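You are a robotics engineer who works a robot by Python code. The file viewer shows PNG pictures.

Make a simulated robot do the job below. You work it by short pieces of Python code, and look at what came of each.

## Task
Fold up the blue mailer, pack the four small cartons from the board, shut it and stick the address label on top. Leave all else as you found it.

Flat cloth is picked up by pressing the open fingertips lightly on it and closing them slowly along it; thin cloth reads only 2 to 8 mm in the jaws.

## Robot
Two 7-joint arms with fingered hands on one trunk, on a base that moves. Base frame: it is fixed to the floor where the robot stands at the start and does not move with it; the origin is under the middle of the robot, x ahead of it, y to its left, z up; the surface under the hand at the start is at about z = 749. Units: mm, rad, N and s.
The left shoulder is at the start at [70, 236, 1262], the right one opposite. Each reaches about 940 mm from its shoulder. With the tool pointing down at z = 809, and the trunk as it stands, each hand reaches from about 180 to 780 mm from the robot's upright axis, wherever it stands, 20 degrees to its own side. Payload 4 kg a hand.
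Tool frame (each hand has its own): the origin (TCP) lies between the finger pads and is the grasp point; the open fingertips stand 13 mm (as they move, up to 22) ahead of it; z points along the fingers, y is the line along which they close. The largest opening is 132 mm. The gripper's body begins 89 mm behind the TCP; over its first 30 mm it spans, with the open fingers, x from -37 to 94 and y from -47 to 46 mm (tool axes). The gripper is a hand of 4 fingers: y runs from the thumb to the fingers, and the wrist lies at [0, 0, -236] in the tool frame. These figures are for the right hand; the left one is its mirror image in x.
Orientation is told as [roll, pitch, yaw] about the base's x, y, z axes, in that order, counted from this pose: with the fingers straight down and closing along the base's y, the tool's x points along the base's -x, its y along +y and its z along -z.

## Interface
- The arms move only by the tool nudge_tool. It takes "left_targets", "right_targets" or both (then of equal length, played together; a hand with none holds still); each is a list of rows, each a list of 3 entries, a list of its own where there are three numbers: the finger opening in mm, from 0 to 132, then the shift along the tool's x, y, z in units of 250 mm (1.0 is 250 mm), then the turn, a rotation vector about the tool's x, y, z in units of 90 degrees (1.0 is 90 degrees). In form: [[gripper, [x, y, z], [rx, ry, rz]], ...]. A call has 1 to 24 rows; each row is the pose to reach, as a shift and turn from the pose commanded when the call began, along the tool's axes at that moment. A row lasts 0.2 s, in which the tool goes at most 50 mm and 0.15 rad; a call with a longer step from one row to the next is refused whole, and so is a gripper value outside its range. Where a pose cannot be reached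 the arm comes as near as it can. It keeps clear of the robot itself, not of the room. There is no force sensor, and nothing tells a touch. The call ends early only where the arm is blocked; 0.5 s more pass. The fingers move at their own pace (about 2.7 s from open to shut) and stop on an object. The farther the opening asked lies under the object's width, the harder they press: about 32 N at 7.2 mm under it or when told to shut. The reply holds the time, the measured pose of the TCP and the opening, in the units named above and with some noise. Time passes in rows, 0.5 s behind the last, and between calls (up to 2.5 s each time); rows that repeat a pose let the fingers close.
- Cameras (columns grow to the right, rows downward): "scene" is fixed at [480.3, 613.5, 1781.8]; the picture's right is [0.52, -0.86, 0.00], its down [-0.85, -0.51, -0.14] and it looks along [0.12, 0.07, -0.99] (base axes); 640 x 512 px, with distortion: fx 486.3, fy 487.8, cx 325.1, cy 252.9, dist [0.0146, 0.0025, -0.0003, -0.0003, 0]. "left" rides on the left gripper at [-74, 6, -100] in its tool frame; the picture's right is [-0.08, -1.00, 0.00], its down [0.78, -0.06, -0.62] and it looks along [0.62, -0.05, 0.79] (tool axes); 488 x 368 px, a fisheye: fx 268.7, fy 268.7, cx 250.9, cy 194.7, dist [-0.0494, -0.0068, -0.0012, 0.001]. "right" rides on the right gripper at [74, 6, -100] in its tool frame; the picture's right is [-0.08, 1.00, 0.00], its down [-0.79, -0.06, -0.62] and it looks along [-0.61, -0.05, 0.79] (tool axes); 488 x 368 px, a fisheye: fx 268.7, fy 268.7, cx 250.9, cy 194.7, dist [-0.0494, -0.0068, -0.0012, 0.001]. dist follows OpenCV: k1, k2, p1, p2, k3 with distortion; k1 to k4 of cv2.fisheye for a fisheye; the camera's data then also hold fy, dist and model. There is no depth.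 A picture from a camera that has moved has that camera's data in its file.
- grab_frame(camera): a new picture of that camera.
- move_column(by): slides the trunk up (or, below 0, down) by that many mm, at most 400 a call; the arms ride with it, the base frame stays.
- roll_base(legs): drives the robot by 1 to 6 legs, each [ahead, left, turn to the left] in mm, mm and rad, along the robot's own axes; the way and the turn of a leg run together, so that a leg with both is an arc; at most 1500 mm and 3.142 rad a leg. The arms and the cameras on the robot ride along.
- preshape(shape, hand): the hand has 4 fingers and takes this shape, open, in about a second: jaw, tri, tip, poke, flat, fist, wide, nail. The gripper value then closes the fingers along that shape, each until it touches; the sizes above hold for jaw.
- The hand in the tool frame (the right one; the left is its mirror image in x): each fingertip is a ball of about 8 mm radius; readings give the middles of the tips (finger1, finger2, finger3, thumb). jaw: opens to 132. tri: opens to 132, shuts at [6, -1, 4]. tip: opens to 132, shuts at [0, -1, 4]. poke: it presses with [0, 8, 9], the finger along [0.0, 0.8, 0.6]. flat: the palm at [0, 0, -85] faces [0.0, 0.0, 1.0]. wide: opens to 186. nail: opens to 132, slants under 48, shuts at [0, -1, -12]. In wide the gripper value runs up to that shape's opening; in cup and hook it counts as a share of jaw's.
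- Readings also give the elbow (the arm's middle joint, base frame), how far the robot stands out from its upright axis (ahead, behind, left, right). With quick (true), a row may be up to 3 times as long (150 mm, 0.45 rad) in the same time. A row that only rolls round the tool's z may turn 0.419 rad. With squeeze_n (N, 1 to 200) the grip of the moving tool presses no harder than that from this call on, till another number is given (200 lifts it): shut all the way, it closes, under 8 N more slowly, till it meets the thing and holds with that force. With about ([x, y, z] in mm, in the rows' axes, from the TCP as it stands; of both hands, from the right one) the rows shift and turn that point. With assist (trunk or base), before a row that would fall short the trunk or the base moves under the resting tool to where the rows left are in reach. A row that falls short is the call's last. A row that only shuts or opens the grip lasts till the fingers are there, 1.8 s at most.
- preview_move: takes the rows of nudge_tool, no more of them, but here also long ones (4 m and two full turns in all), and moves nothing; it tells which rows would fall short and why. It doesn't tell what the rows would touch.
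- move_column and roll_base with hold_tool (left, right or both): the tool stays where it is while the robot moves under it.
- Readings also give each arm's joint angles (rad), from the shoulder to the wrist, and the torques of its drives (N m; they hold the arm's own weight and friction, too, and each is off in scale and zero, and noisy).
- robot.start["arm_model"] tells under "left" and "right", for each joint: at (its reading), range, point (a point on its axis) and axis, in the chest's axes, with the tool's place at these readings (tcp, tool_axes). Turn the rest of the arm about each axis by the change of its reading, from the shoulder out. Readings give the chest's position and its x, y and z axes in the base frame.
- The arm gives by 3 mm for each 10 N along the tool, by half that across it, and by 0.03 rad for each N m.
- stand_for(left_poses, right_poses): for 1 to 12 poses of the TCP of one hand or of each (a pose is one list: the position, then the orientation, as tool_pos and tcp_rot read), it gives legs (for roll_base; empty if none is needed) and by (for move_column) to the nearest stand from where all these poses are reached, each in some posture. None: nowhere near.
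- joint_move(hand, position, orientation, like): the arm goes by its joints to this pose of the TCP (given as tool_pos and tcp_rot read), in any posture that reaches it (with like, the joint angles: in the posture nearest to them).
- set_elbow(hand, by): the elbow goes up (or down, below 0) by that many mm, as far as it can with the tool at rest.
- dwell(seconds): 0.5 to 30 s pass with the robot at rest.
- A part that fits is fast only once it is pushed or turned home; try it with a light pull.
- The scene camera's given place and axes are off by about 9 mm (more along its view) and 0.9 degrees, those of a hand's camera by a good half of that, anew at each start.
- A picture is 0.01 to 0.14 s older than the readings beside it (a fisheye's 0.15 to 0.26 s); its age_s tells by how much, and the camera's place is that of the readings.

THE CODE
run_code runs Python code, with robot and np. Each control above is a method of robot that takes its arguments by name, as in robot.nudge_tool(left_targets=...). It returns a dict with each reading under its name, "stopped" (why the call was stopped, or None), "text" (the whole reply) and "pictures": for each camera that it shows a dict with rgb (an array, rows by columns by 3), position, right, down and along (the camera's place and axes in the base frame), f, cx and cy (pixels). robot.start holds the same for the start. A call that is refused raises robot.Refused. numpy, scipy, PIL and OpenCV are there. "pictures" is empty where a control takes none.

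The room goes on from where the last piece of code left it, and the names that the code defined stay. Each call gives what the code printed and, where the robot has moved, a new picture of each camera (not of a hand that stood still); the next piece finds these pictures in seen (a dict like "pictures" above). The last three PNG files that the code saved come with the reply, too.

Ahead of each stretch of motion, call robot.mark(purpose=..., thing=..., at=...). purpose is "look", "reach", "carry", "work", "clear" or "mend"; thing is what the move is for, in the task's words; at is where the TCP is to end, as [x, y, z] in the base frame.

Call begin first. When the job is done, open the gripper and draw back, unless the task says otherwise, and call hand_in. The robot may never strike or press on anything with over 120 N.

Request:
begin()

```text
The code runs in /workdir/runs/start0.
time_s: 0.0
left_tool_pos: [344.3, 409.8, 889.9]
left_tcp_rot: [-0.002, 0.001, -0.001]
left_width: 131.9
left_shape: jaw
left_fingertips: [[-22.5, 74.3, 5.1], [-0.1, 74.8, 4.9], [22.9, 73.8, 5.1], [-0.4, -75.6, 3.6]]
left_joint angles: [0.888, 1.497, -1.066, 2.234, -1.459, -0.147, -2.424]
left_joint torques: [10.76, 6.89, 8.58, 1.36, 0.08, -0.06, -0.05]
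left_elbow: [117.9, 583.6, 1241.6]
right_tool_pos: [478.4, 81.6, 882.6]
right_tcp_rot: [-0.003, 0.0, 0.0]
right_width: 131.8
right_shape: jaw
right_fingertips: [[23.4, 74.1, 5.2], [0.3, 74.9, 4.7], [-22.8, 74.2, 5.0], [0.0, -75.2, 4.3]]
right_joint angles: [1.489, -0.03, -1.669, 1.41, -1.461, -0.068, 1.44]
right_joint torques: [18.48, 0.44, 7.4, 1.32, 0.14, -0.01, 0.38]
right_elbow: [413.7, -195.1, 1230.6]
trunk travel left (down, up): [-741.0, 199.0]
robot x, y, heading: [2.9, 0.1, -0.0]
stands out: [533.0, 288.0, 655.0, 292.0]
chest position: [4.0, 2.0, 1261.0]
chest axes: [[1.0, 0.0, -0.003], [0.0, 1.0, -0.0021], [0.003, 0.0021, 1.0]]
at 0 s; pictures: scene, right, left
```

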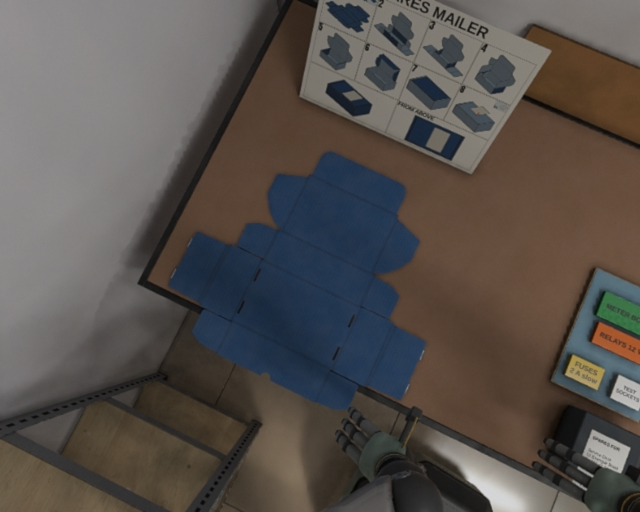

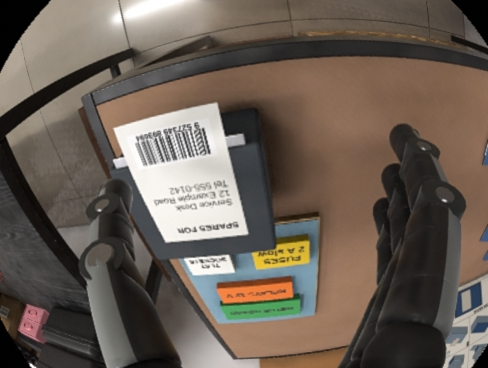

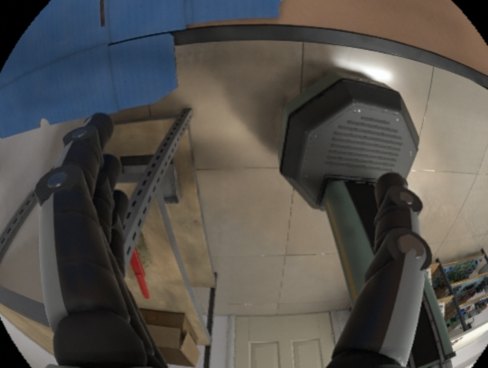

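```python
import numpy as np, cv2
from PIL import Image
S=robot.start
print(S.keys())
for k,v in S['pictures'].items():
    print(k,{a:b for a,b in v.items() if a!='rgb'})
print(S['arm_model'])
def crop(p,box,scale,name):
    im=Image.fromarray(p['rgb']).crop(box)
    im=im.resize((int(im.width*scale),int(im.height*scale)),Image.LANCZOS); im.save(name)
sc=S['pictures']['scene']
crop(sc,(290,0,560,180),5,'a.png')
crop(sc,(150,140,440,420),4,'b.png')
crop(sc,(520,250,640,512),4,'c.png')
```

```text
dict_keys(['stopped', 'text', 'time_s', 'left_tool_pos', 'left_tcp_rot', 'left_width', 'left_shape', 'left_fingertips', 'left_joint angles', 'left_joint torques', 'left_elbow', 'right_tool_pos', 'right_tcp_rot', 'right_width', 'right_shape', 'right_fingertips', 'right_joint angles', 'right_joint torques', 'right_elbow', 'trunk travel left (down, up)', 'robot x, y, heading', 'stands out', 'chest position', 'chest axes', 'pictures', 'arm_model'])
scene {'position': array([ 480.3,  613.5, 1781.8]), 'right': array([ 0.5179, -0.8554,  0.    ]), 'down': array([-0.8465, -0.5125, -0.144 ]), 'along': array([ 0.1232,  0.0746, -0.9896]), 'f': 486.3, 'cx': 325.1, 'cy': 252.9, 'fy': 487.8, 'dist': array([ 0.0146,  0.0025, -0.0003, -0.0003,  0.    ]), 'model': 'radial', 'age_s': 0.074}
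right {'position': array([404.9,  87.3, 982. ]), 'right': array([ 7.72e-02,  9.97e-01, -9.00e-04]), 'down': array([ 0.7849, -0.0603,  0.6166]), 'along': array([ 0.6147, -0.0483, -0.7872]), 'f': 268.7, 'cx': 250.9, 'cy': 194.7, 'fy': 268.7, 'dist': array([-0.0494, -0.0068, -0.0012,  0.001 ]), 'model': 'fisheye', 'age_s': 0.235}
left {'position': array([418.7, 416.9, 990. ]), 'right': array([ 0.0788, -0.9969,  0.0011]), 'down': array([-0.7839, -0.0612,  0.6179]), 'along': array([-0.6159, -0.0496, -0.7863]), 'f': 268.7, 'cx': 250.9, 'cy': 194.7, 'fy': 268.7, 'dist': array([-0.0494, -0.0068, -0.0012,  0.001 ]), 'model': 'fisheye', 'age_s': 0.175}
{'left': {'at': [0.88907, 1.49662, -1.06622, 2.2335, -1.45944, -0.14696, -2.42513], 'range': [[-1.15192, 2.96706], [-0.40143, 2.56563], [-2.56563, 2.56563], [0.03491, 2.51327], [-1.46608, 1.46608], [-2.00713, 2.00713], [-3.00197, 3.00197]], 'point': [[66.2, 159.6, 0.8], [66.2, 232.8, 1.0], [72.2, 336.8, -3.6], [117.0, 577.2, -19.8], [344.6, 414.5, -54.5], [337.5, 406.1, -132.2], [337.8, 406.3, -187.2]], 'axis': [[0.0, -1.0, -0.0021], [0.6277, -0.0016, 0.7784], [-0.0576, -0.9974, 0.0444], [-0.1742, -0.0337, -0.9841], [-0.6502, -0.7466, 0.1407], [-0.7543, 0.6566, -0.002], [-0.0052, -0.0031, 1.0]], 'slides': [False, False, False, False, False, False, False], 'tcp': [338.7, 406.8, -368.6], 'tool_axes': [[-1.0, -0.0002, -0.0052], [-0.0002, 1.0, 0.0031], [0.0052, 0.0031, -1.0]]}, 'right': {'at': [1.48859, -0.02985, -1.66941, 1.40953, -1.46154, -0.06789, 1.43972], 'range': [[-1.15192, 2.96706], [-0.40143, 2.56563], [-2.56563, 2.56563], [0.03491, 2.51327], [-1.46608, 1.46608], [-2.00713, 2.00713], [-3.00197, 3.00197]], 'point': [[66.2, -164.9, 0.1], [66.2, -238.2, 0.0], [170.0, -235.1, -8.3], [411.1, -196.5, -30.4], [476.7, 75.9, -61.8], [471.8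, 76.8, -140.2], [472.1, 77.0, -195.1]], 'axis': [[0.0, -1.0, -0.0021], [-0.0791, 0.0021, -0.9969], [0.9964, 0.0301, -0.079], [0.0758, 0.0962, 0.9925], [0.9895, -0.1301, -0.0629], [0.1306, 0.9914, 0.0038], [0.0053, 0.0031, -1.0]], 'slides': [False, False, False, False, False, False, False], 'tcp': [473.1, 77.6, -376.5], 'tool_axes': [[-1.0, 0.0, -0.0053], [0.0, 1.0, 0.0031], [0.0053, 0.0031, -1.0]]}}
at 0 s; pictures: a.png, b.png, c.png
```

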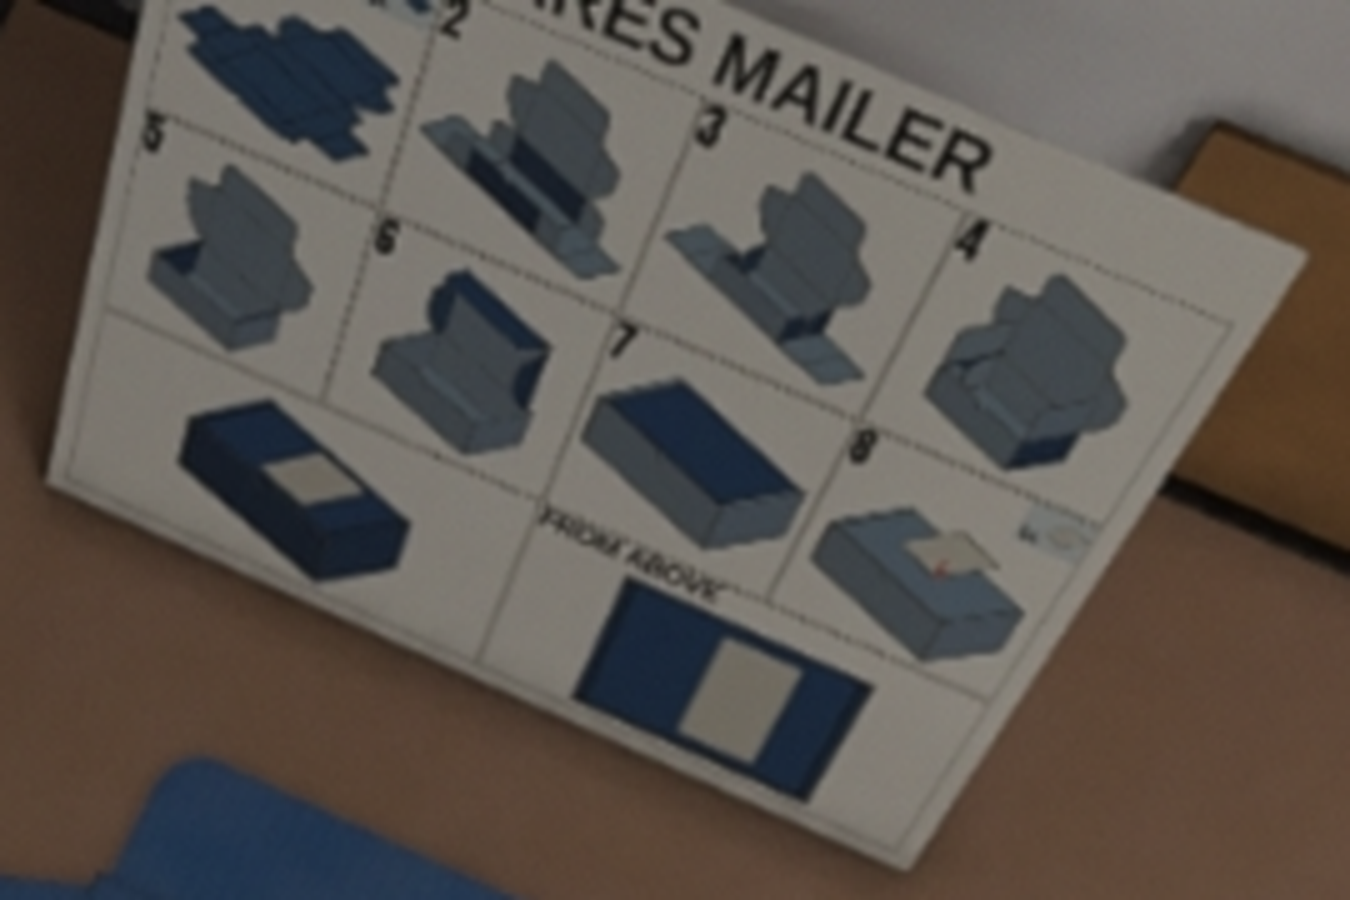

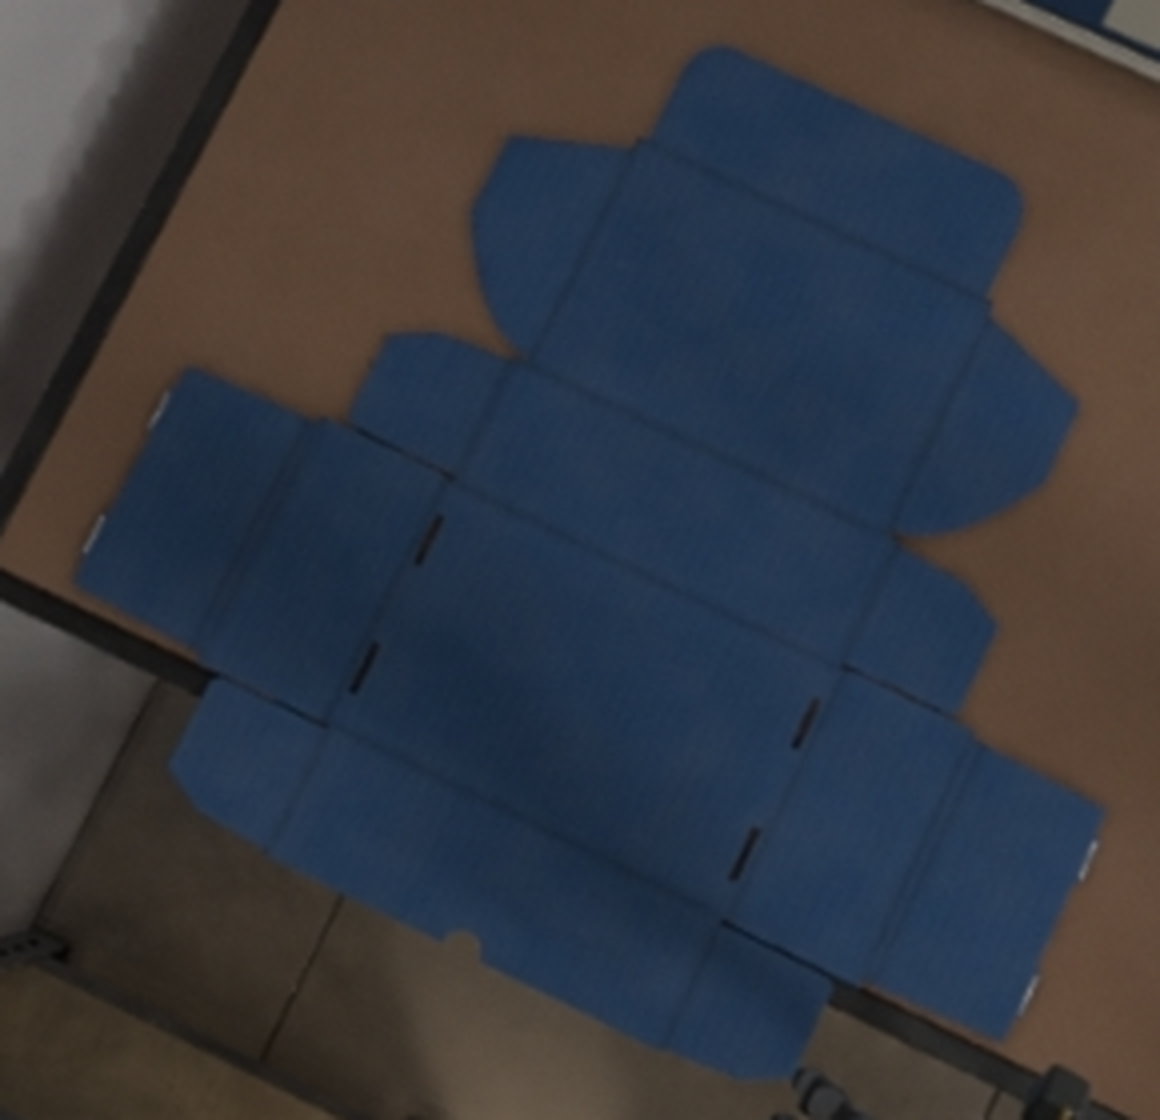

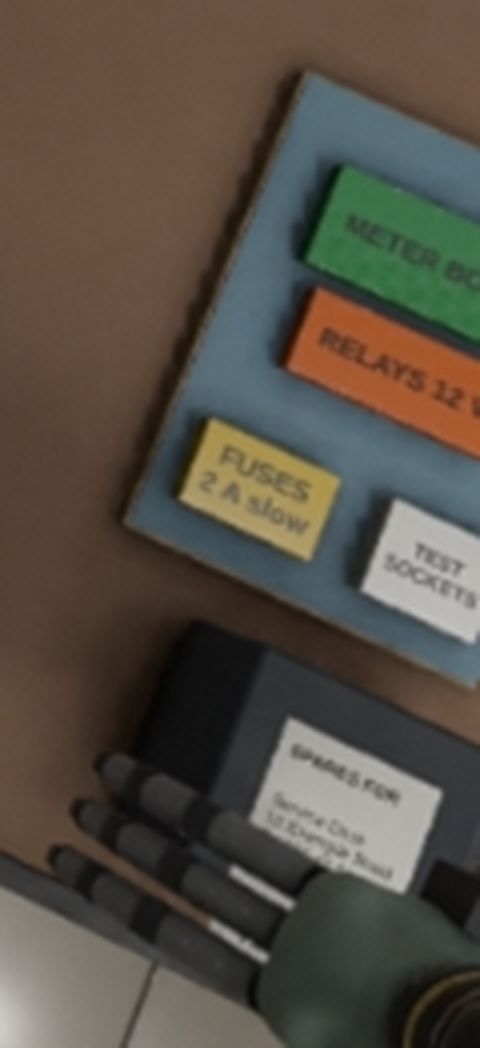

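```python
from scipy.spatial.transform import Rotation as Rot
from PIL import ImageDraw
def camR(p): return np.array([p['right'],p['down'],p['along']],float)
def proj(p,P):
    P=np.atleast_2d(np.array(P,float)); c=(P-p['position'])@camR(p).T
    d=p['dist']
    if p['model']=='fisheye':
        r=np.hypot(c[:,0],c[:,1]); th=np.arctan2(r,c[:,2])
        td=th*(1+d[0]*th**2+d[1]*th**4+d[2]*th**6+d[3]*th**8)
        s=td/np.maximum(r,1e-9); x=c[:,0]*s; y=c[:,1]*s
    else:
        a=c[:,0]/c[:,2]; b=c[:,1]/c[:,2]; r2=a*a+b*b
        k=1+d[0]*r2+d[1]*r2**2+d[4]*r2**3
        x=a*k+2*d[2]*a*b+d[3]*(r2+2*a*a); y=b*k+d[2]*(r2+2*b*b)+2*d[3]*a*b
    return np.stack([p['f']*x+p['cx'],p['fy']*y+p['cy']],1)
def ray(p,u,v):
    K=np.array([[p['f'],0,p['cx']],[0,p['fy'],p['cy']],[0,0,1.]])
    if p['model']=='fisheye':
        x=(u-p['cx'])/p['f']; y=(v-p['cy'])/p['fy']; td=np.hypot(x,y); th=td; d=p['dist']
        for i in range(30): th=td/(1+d[0]*th**2+d[1]*th**4+d[2]*th**6+d[3]*th**8)
        c=np.array([x/max(td,1e-9)*np.sin(th),y/max(td,1e-9)*np.sin(th),np.cos(th)])
    else:
        a=cv2.undistortPoints(np.array([[[u,v]]],float),K,np.array(p['dist'],float))[0,0]; c=np.array([a[0],a[1],1.])
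    r=c@camR(p); return r/np.linalg.norm(r)
def onz(p,u,v,z):
    r=ray(p,u,v); return p['position']+r*(z-p['position'][2])/r[2]
def avg(cam,n=8):
    ps=[robot.grab_frame(camera=cam)['pictures'][cam] for i in range(n)]
    p=dict(ps[-1]); p['rgb']=np.mean([q['rgb'].astype(float) for q in ps],0).astype(np.float32); return p
def g8(a,gain=1.,gamma=1.):
    return np.clip(255*(np.clip(a*gain/255.,0,1))**gamma,0,255).astype(np.uint8)
def ortho(p,x0,x1,y0,y1,z,s,name,gain=1.,grid=50,gamma=1.):
    xs=x1-(np.arange(int((x1-x0)*s))+.5)/s; ys=y1-(np.arange(int((y1-y0)*s))+.5)/s
    X,Y=np.meshgrid(xs,ys,indexing='ij')
    uv=proj(p,np.stack([X.ravel(),Y.ravel(),np.full(X.size,z)],1)).astype(np.float32)
    im=cv2.remap(p['rgb'].astype(np.float32),uv[:,0].reshape(X.shape),uv[:,1].reshape(X.shape),cv2.INTER_CUBIC)
    I=Image.fromarray(g8(im,gain,gamma)); D=ImageDraw.Draw(I)
    if grid:
        for x in range(int(np.ceil(x0/grid)*grid),int(x1)+1,grid):
            D.text((2,(x1-x)*s-5),str(x),fill=(255,255,0))
            for y in range(int(np.ceil(y0/grid)*grid),int(y1)+1,grid):
                a,b=(y1-y)*s,(x1-x)*s; D.line([a-3,b,a+3,b],fill=(255,255,0)); D.line([a,b-3,a,b+3],fill=(255,255,0))
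        for y in range(int(np.ceil(y0/grid)*grid),int(y1)+1,grid): D.text(((y1-y)*s-8,2),str(y),fill=(255,255,0))
    I.save(name); return im
def crop(p,box,scale,name,gain=1.,gamma=1.):
    im=Image.fromarray(g8(p['rgb'].astype(float),gain,gamma)).crop(box)
    im=im.resize((int(im.width*scale),int(im.height*scale)),Image.BICUBIC); im.save(name)
sc0=avg('scene',12); r0=avg('right',6); l0=avg('left',6)
ortho(sc0,330,950,400,1040,750,2,'a.png',gain=2)
ortho(sc0,300,1200,-150,1100,750,1,'b.png',gain=1.6)
# sheet
src=np.float32([[300,97],[472,174],[551.5,51],[325,-27]]); 
H=cv2.getPerspectiveTransform(src,np.float32([[0,1100],[1400,1100],[1400,0],[0,0]]))
Image.fromarray(g8(cv2.warpPerspective(sc0['rgb'],H,(1400,1100),flags=cv2.INTER_CUBIC),1.8)).save('c.png')
```

```text
at 0 s; pictures: a.png, b.png, c.png
```

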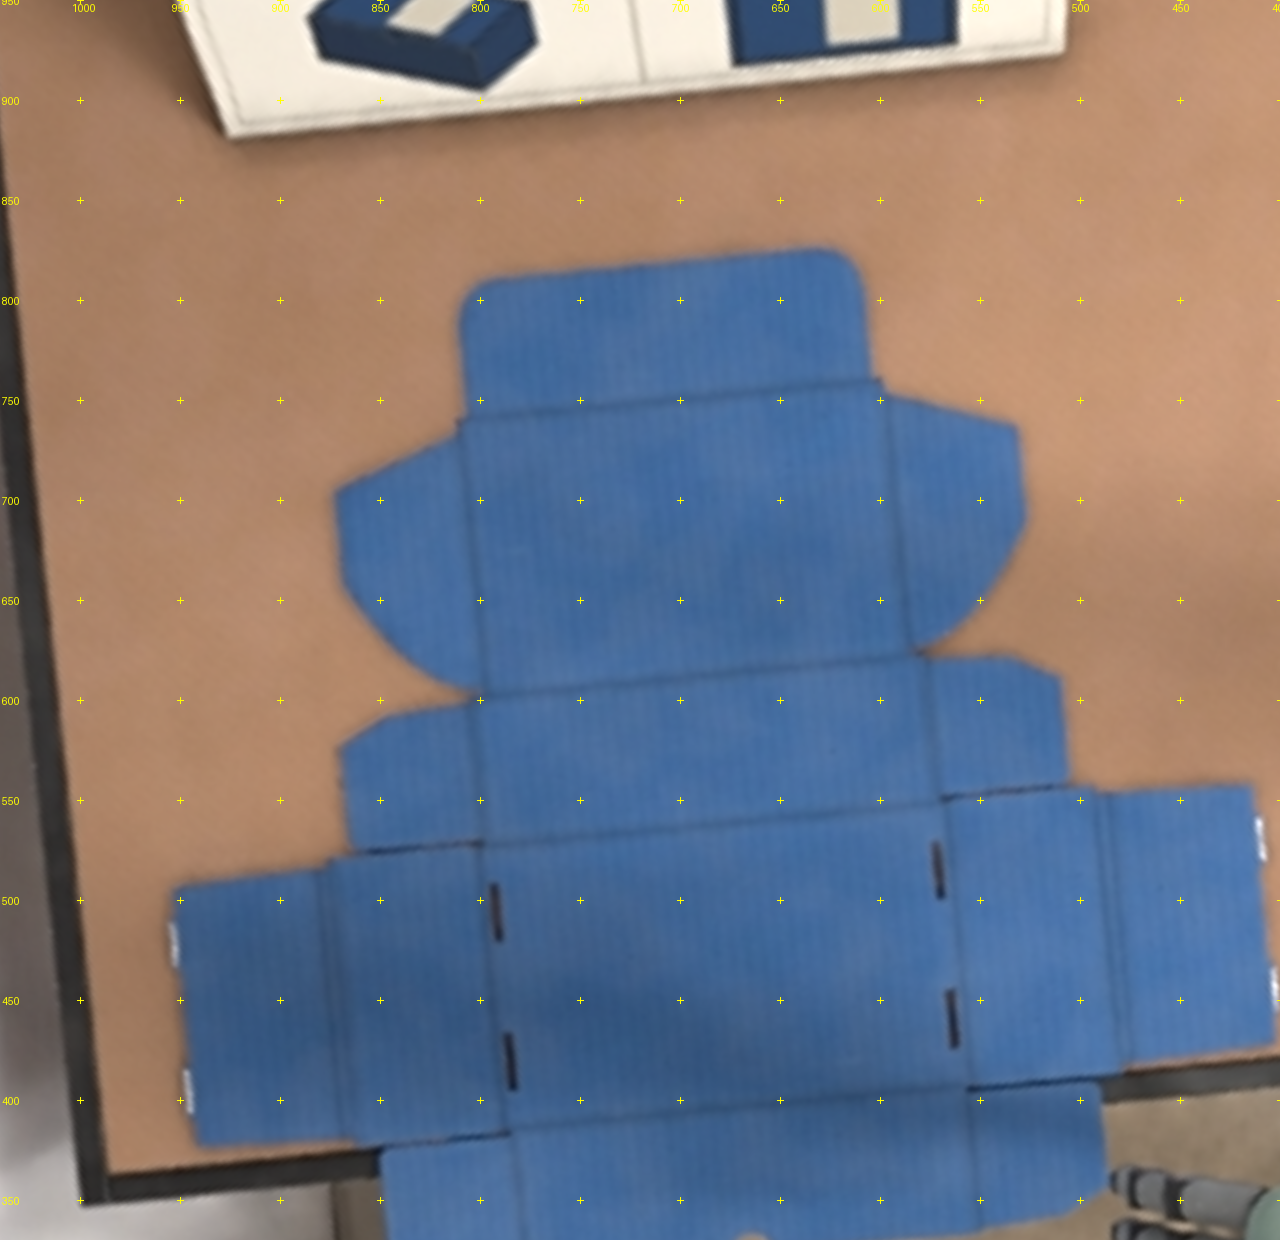

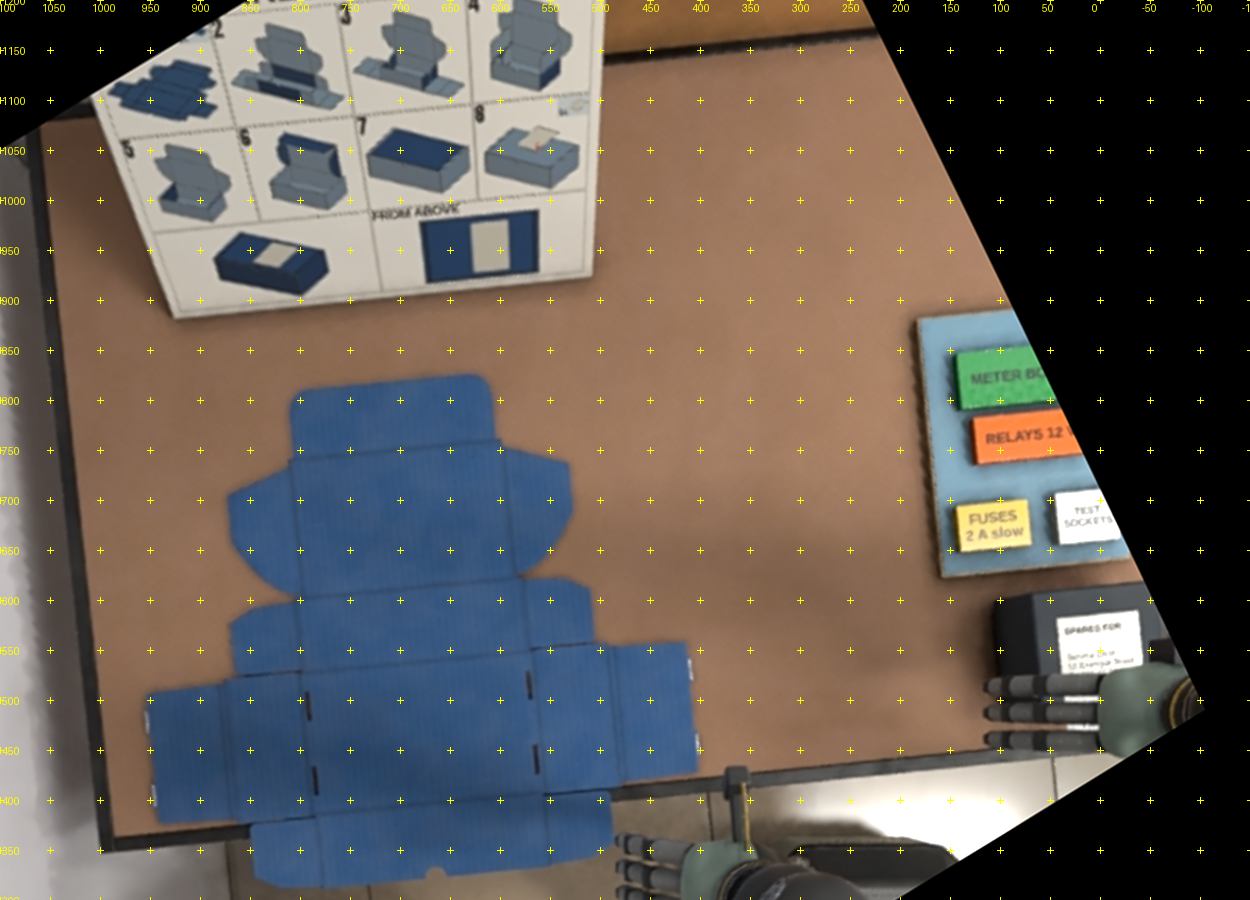

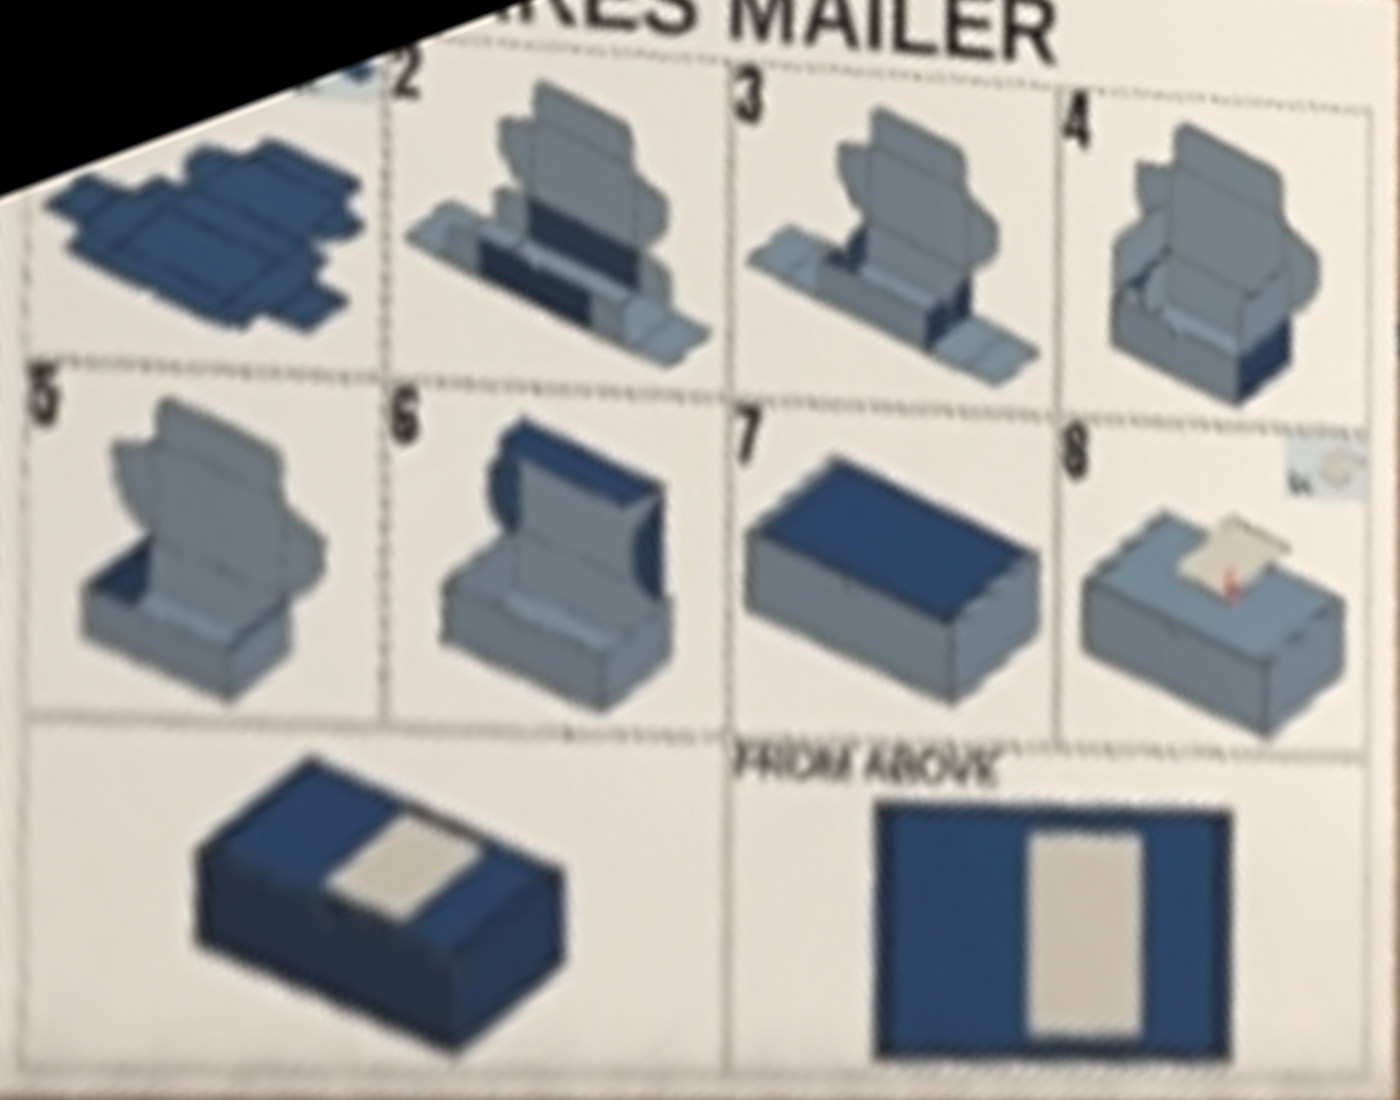

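```python
crop(l0,(0,0,488,368),3,'a.png',gain=1.3)
crop(r0,(0,0,488,368),3,'b.png',gain=1.2)
ortho(l0,250,500,300,750,750,3,'c.png',gain=1.3)
```

```text
at 0 s; pictures: a.png, b.png, c.png
```

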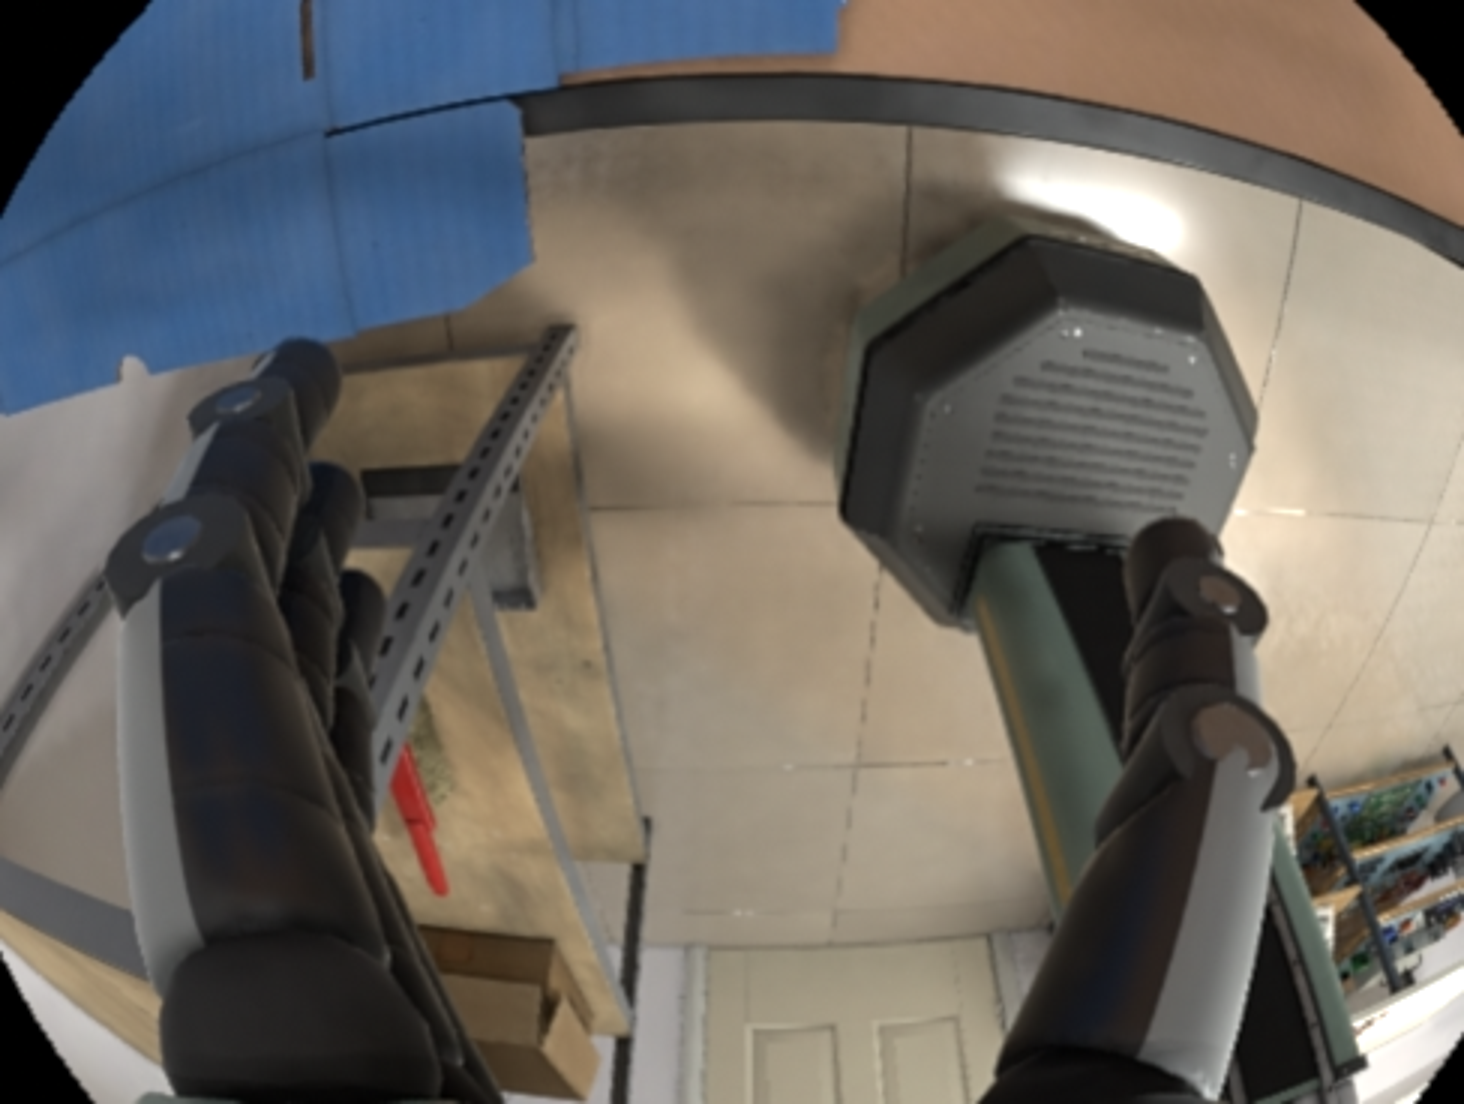

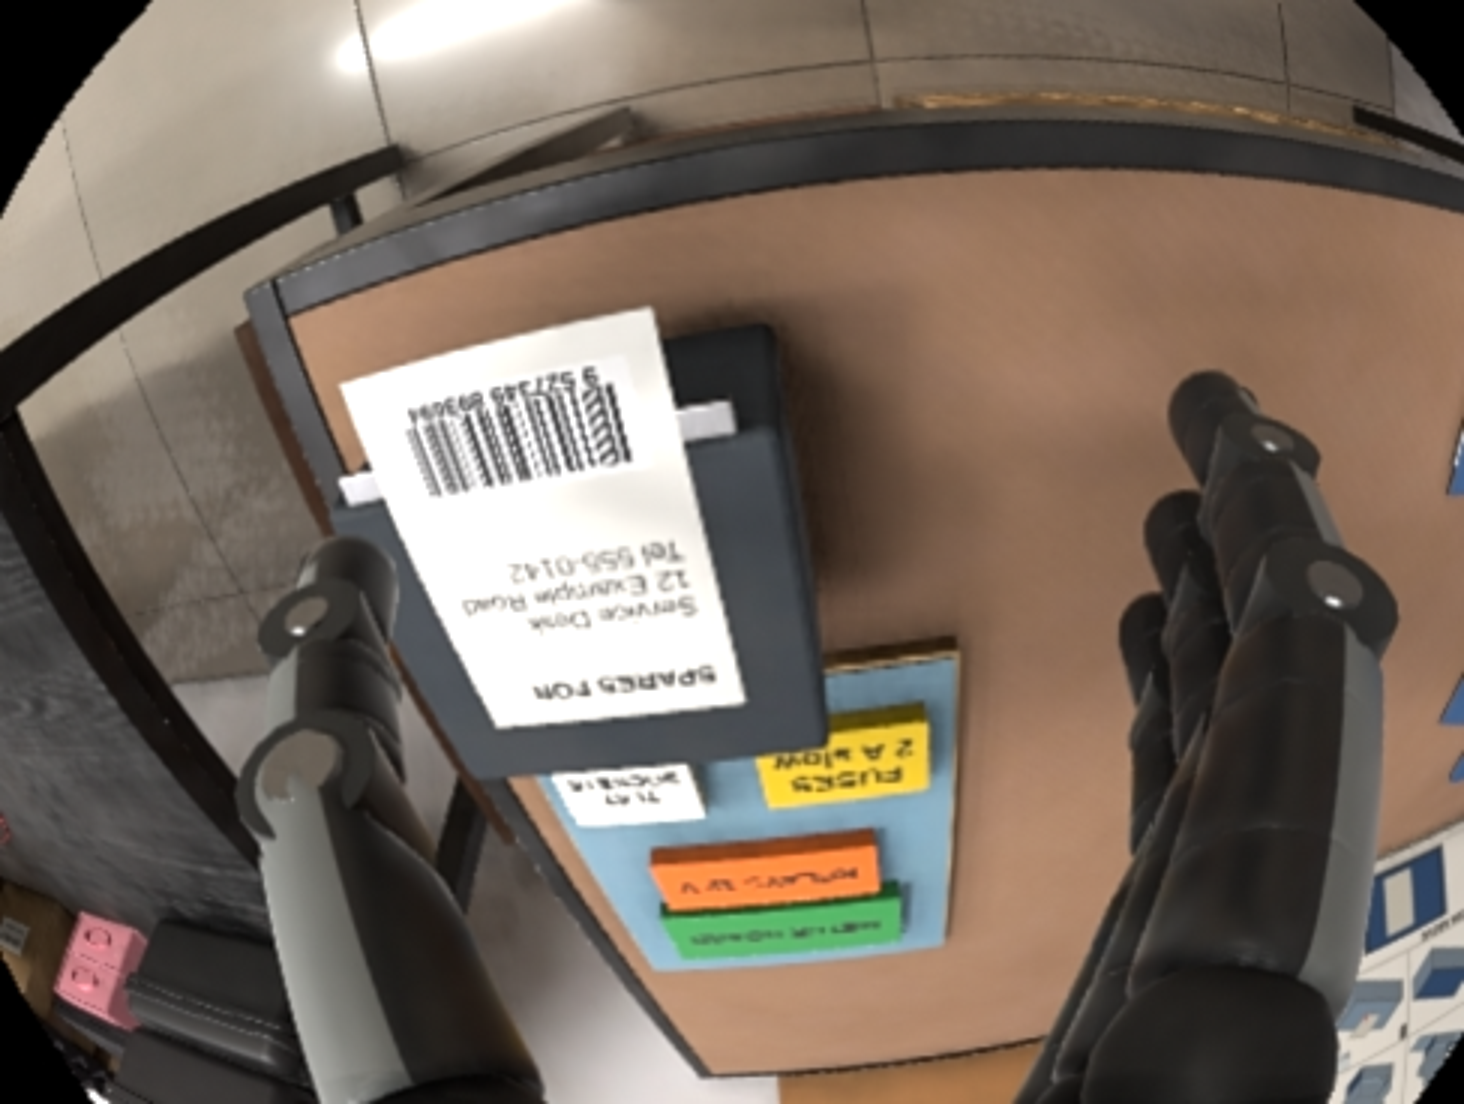

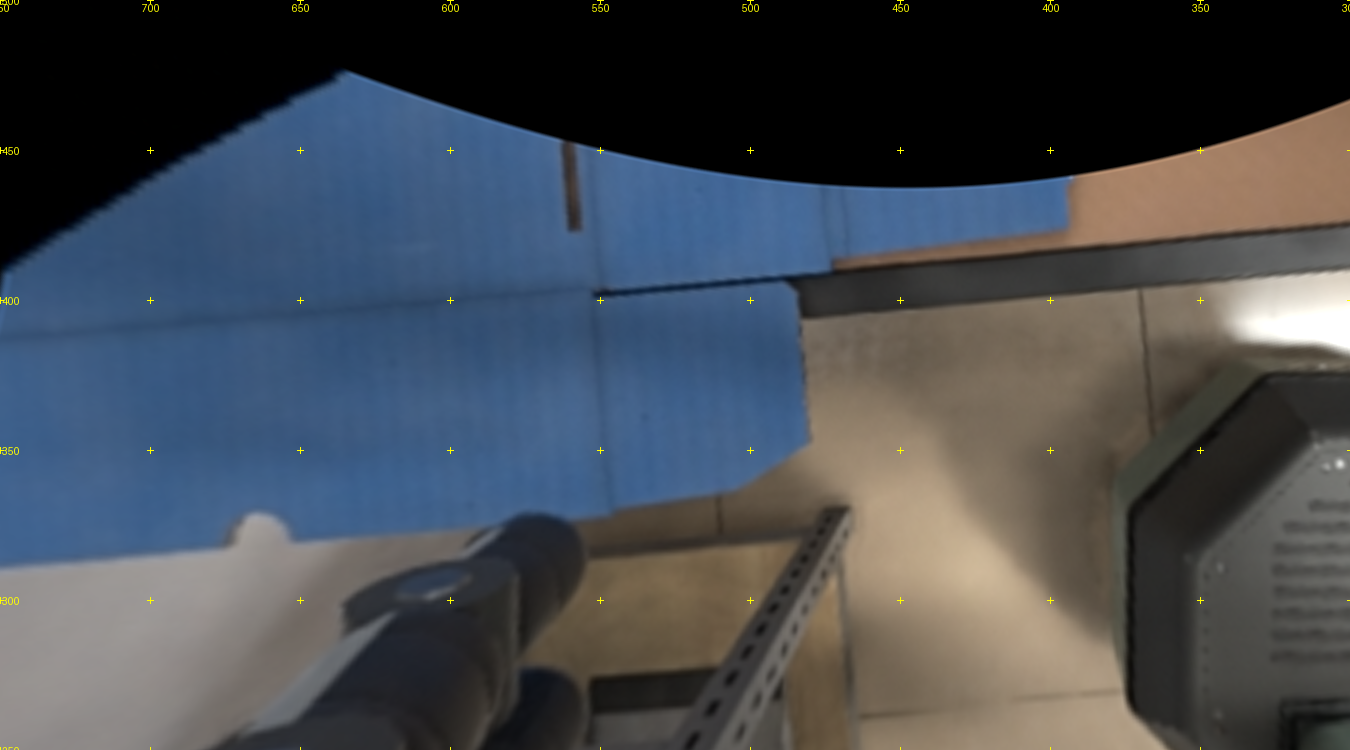

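```python
for uv in [(258,425),(163,375)]: print('rack foot',onz(sc0,*uv,0).round())
print('left cam foot',onz(l0,565/3,328/3,0).round())
for z in (0,300,600,900,1200): print(z,onz(sc0,196,512,z).round(),onz(sc0,0,428,z).round())
def tri(obs):
    A=np.zeros((3,3));b=np.zeros(3)
    for p,(u,v) in obs:
        r=ray(p,u,v);M=np.eye(3)-np.outer(r,r);A+=M;b+=M@p['position']
    X=np.linalg.solve(A,b)
    return X,[np.round(proj(p,X)[0]-uv,1) for p,uv in obs]
def so(x,y): return proj(sc0,[x,y,750])[0]
def lo(x,y): return proj(l0,[x,y,750])[0]
ortho(sc0,290,480,380,880,750,3,'a.png',gain=2)
crop(sc0,(0,280,330,512),4,'b.png',gain=2)
ortho(r0,400,900,-100,700,750,1.6,'c.png',gain=1.2)
```

```text
rack foot [ 59. 634.   0.]
rack foot [  28. 1015.    0.]
left cam foot [ 50. 634.   0.]
0 [-290.  663.    0.] [-412. 1399.    0.]
300 [-161.  655.  300.] [-261. 1267.  300.]
600 [-31. 646. 600.] [-111. 1134.  600.]
900 [ 99. 638. 900.] [  39. 1002.  900.]
1200 [ 229.  630. 1200.] [ 189.  870. 1200.]
at 0 s; pictures: a.png, b.png, c.png
```

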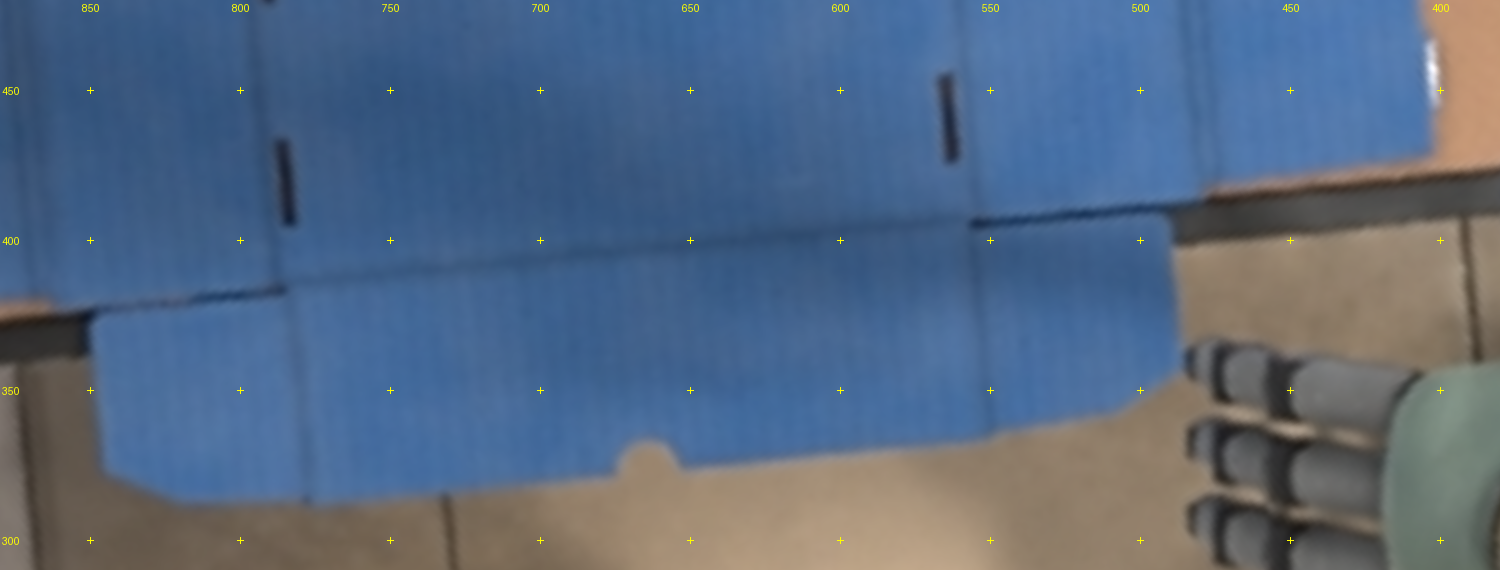

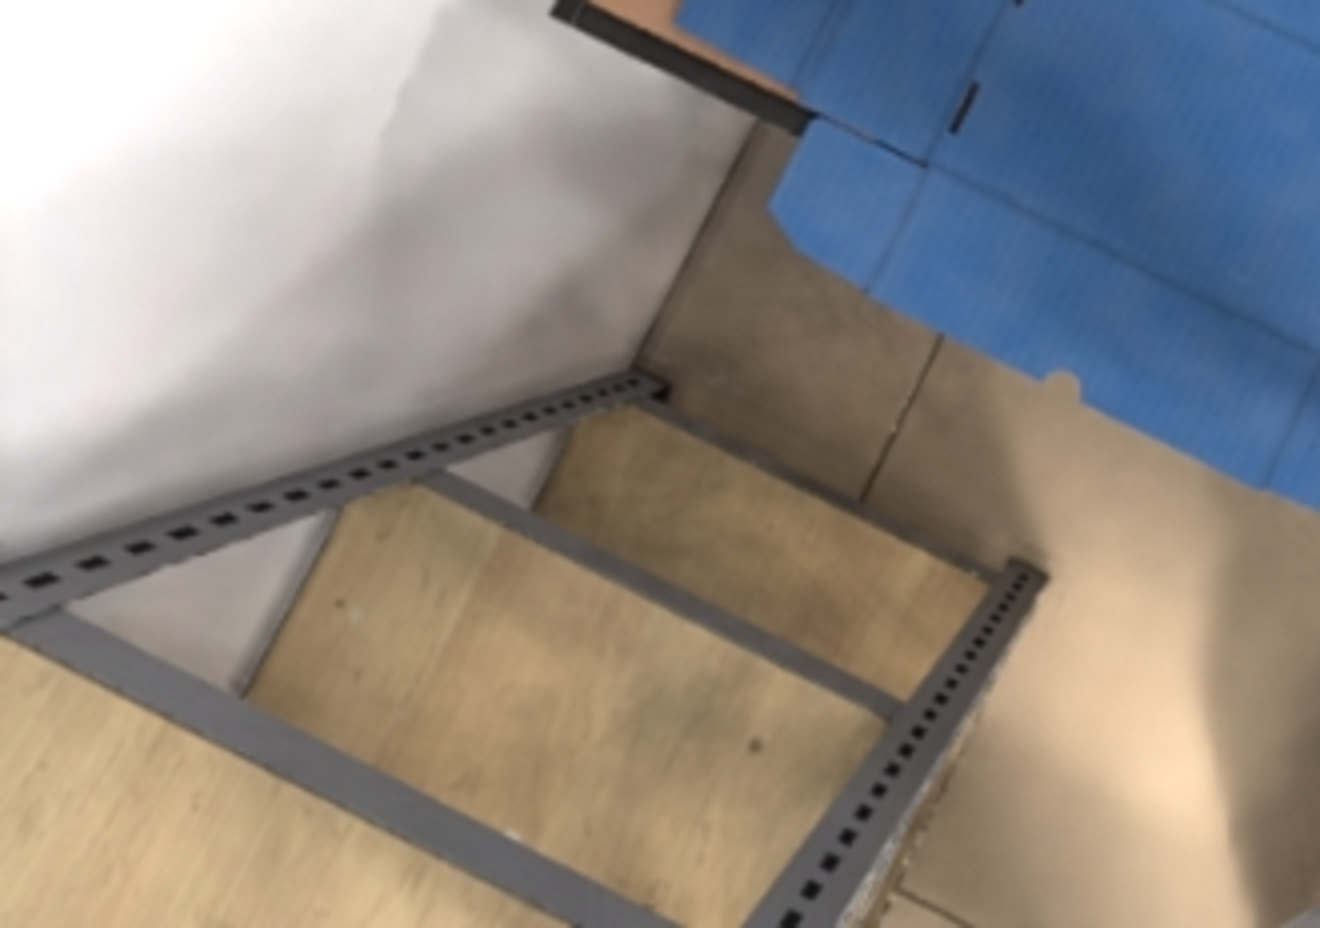

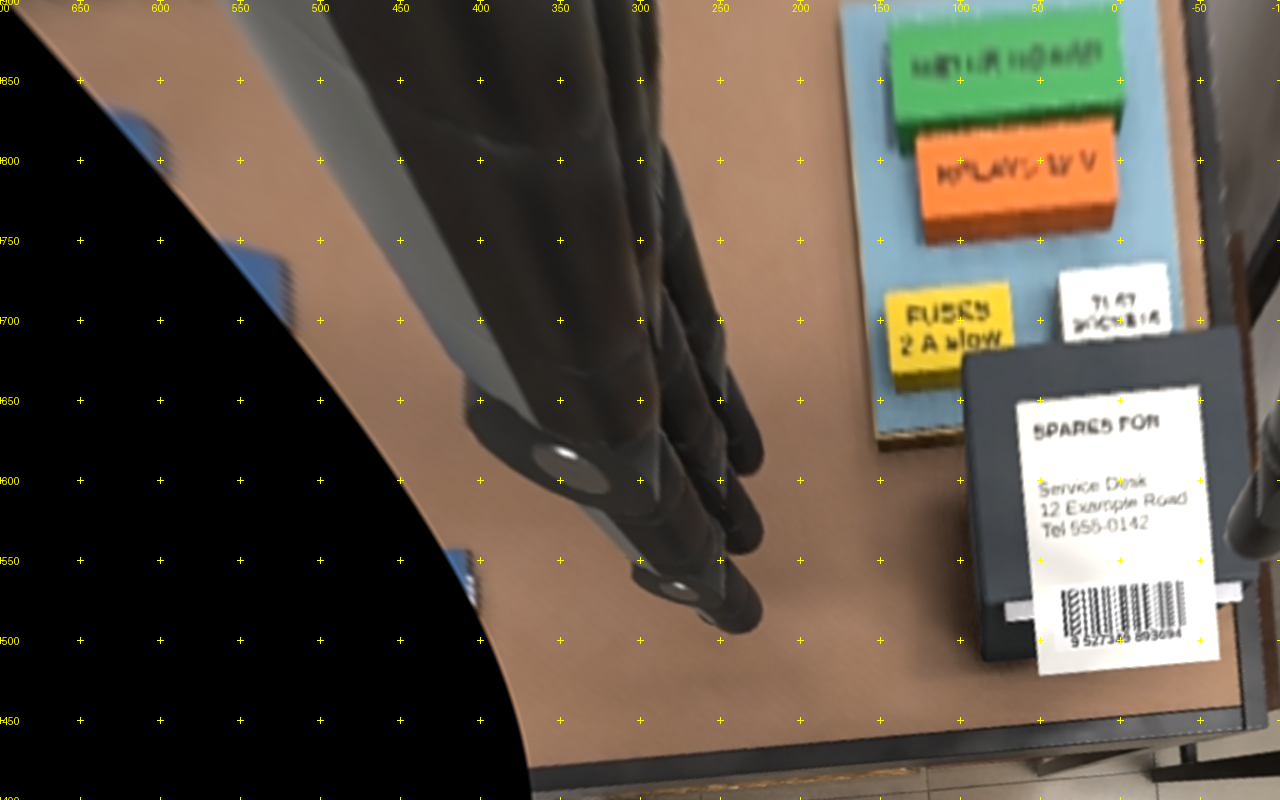

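```python
from scipy.optimize import least_squares
AM=S['arm_model']
R0=np.diag([-1.,1.,-1.])
def rpy2R(r): return Rot.from_euler('xyz',r).as_matrix()@R0
def R2rpy(R): return Rot.from_matrix(R@R0.T).as_euler('xyz')
def rod(k,a):
    K=np.array([[0,-k[2],k[1]],[k[2],0,-k[0]],[-k[1],k[0],0]]); return np.eye(3)+np.sin(a)*K+(1-np.cos(a))*K@K
_M={h:dict(at=np.array(m['at']),P=np.array(m['point']),A=np.array([np.array(a)/np.linalg.norm(a) for a in m['axis']]),tcp=np.array(m['tcp']),T=np.array(m['tool_axes']).T,rg=np.array(m['range'])) for h,m in AM.items()}
def fk(h,q):
    m=_M[h]; R=np.eye(3); t=np.zeros(3); pts=[];ax=[]
    for i in range(7):
        p=R@m['P'][i]+t; a=R@m['A'][i]; pts.append(p); ax.append(a)
        Ri=rod(a,q[i]-m['at'][i]); R=Ri@R; t=Ri@(t-p)+p
    return R@m['tcp']+t,R@m['T'],np.array(pts),np.array(ax)
for h in ('left','right'):
    p,R,pts,ax=fk(h,S[h+'_joint angles']); C=np.array(S['chest axes']).T
    print(h,(C@p+S['chest position']).round(1),S[h+'_tool_pos'],(C@pts[3]+S['chest position']).round(),R2rpy(C@R).round(3))
    print(fk(h,np.zeros(7))[2].round(), fk(h,np.zeros(7))[1].round(2))
# finger joints from right camera
Rr=rpy2R(S['right_tcp_rot']); pr=np.array(S['right_tool_pos'])
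def tool_on_x(u,v,x):
    o=Rr.T@(r0['position']-pr); d=Rr.T@ray(r0,u,v); return (o+d*(x-o[0])/d[0]).round(1)
print('f dip',tool_on_x(1272/3,440/3,32),'pip',tool_on_x(1335/3,585/3,33),'tip',tool_on_x(1210/3,412/3,23),'knuckle',tool_on_x(1215/3,1070/3,23))
print('t dip',tool_on_x(307/3,612/3,10),'pip',tool_on_x(298/3,765/3,11),'tip',tool_on_x(350/3,580/3,0),tool_on_x(440/3,1090/3,0))
crop(sc0,(320,390,520,512),6,'a.png',gain=2.5)
print(robot.preview_move(left_targets=[[132,[-0.4,1.0,0.4],[0,0,0]]])['text'])
```

```text
left [341.3 408.  890.4] [344.3, 409.8, 889.9] [ 121.  579. 1240.] [ 0.001 -0.002  0.001]
[[  66.  160.    1.]
 [  66.  233.    1.]
 [  67.  233. -103.]
 [  99.  234. -346.]
 [  68.  234. -627.]
 [  68.  234. -705.]
 [  68.  235. -760.]] [[-0.  1.  0.]
 [ 1. -0.  0.]
 [ 0.  0. -1.]]
right [476.   79.2 883.2] [478.4, 81.6, 882.6] [ 415. -195. 1230.] [ 0.002 -0.003  0.   ]
[[  66. -165.    0.]
 [  66. -238.   -0.]
 [  66. -238. -104.]
 [  99. -238. -347.]
 [  68. -237. -628.]
 [  68. -237. -706.]
 [  68. -237. -761.]] [[ 0.  1.  0.]
 [ 1. -0.  0.]
 [ 0.  0. -1.]]
f dip [ 32.   67.5 -23.6] pip [ 33.   56.8 -53.2] tip [23.  73.6  1.8] knuckle [ 23.   32.1 -89.7]
t dip [ 10.  -66.6 -18.1] pip [ 11.  -53.2 -48.6] tip [  0.  -72.1   3.2] [  0.  -30.7 -81.9]
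left hand would fall short: row 1 (row 1: joint 3, 7 at its end (1 is at the shoulder); short by 37.0 mm and 0.017 rad; another posture of the arm reaches the last pose; with assist the robot looks for a place from which the rows are in reach)
left fingertips at the last pose, as now bent (base frame): [[466.0, 734.0, 785.0], [443.0, 734.0, 785.0], [420.0, 734.0, 785.0], [443.0, 584.0, 786.0]]
at 0 s; pictures: scene, a.png
```

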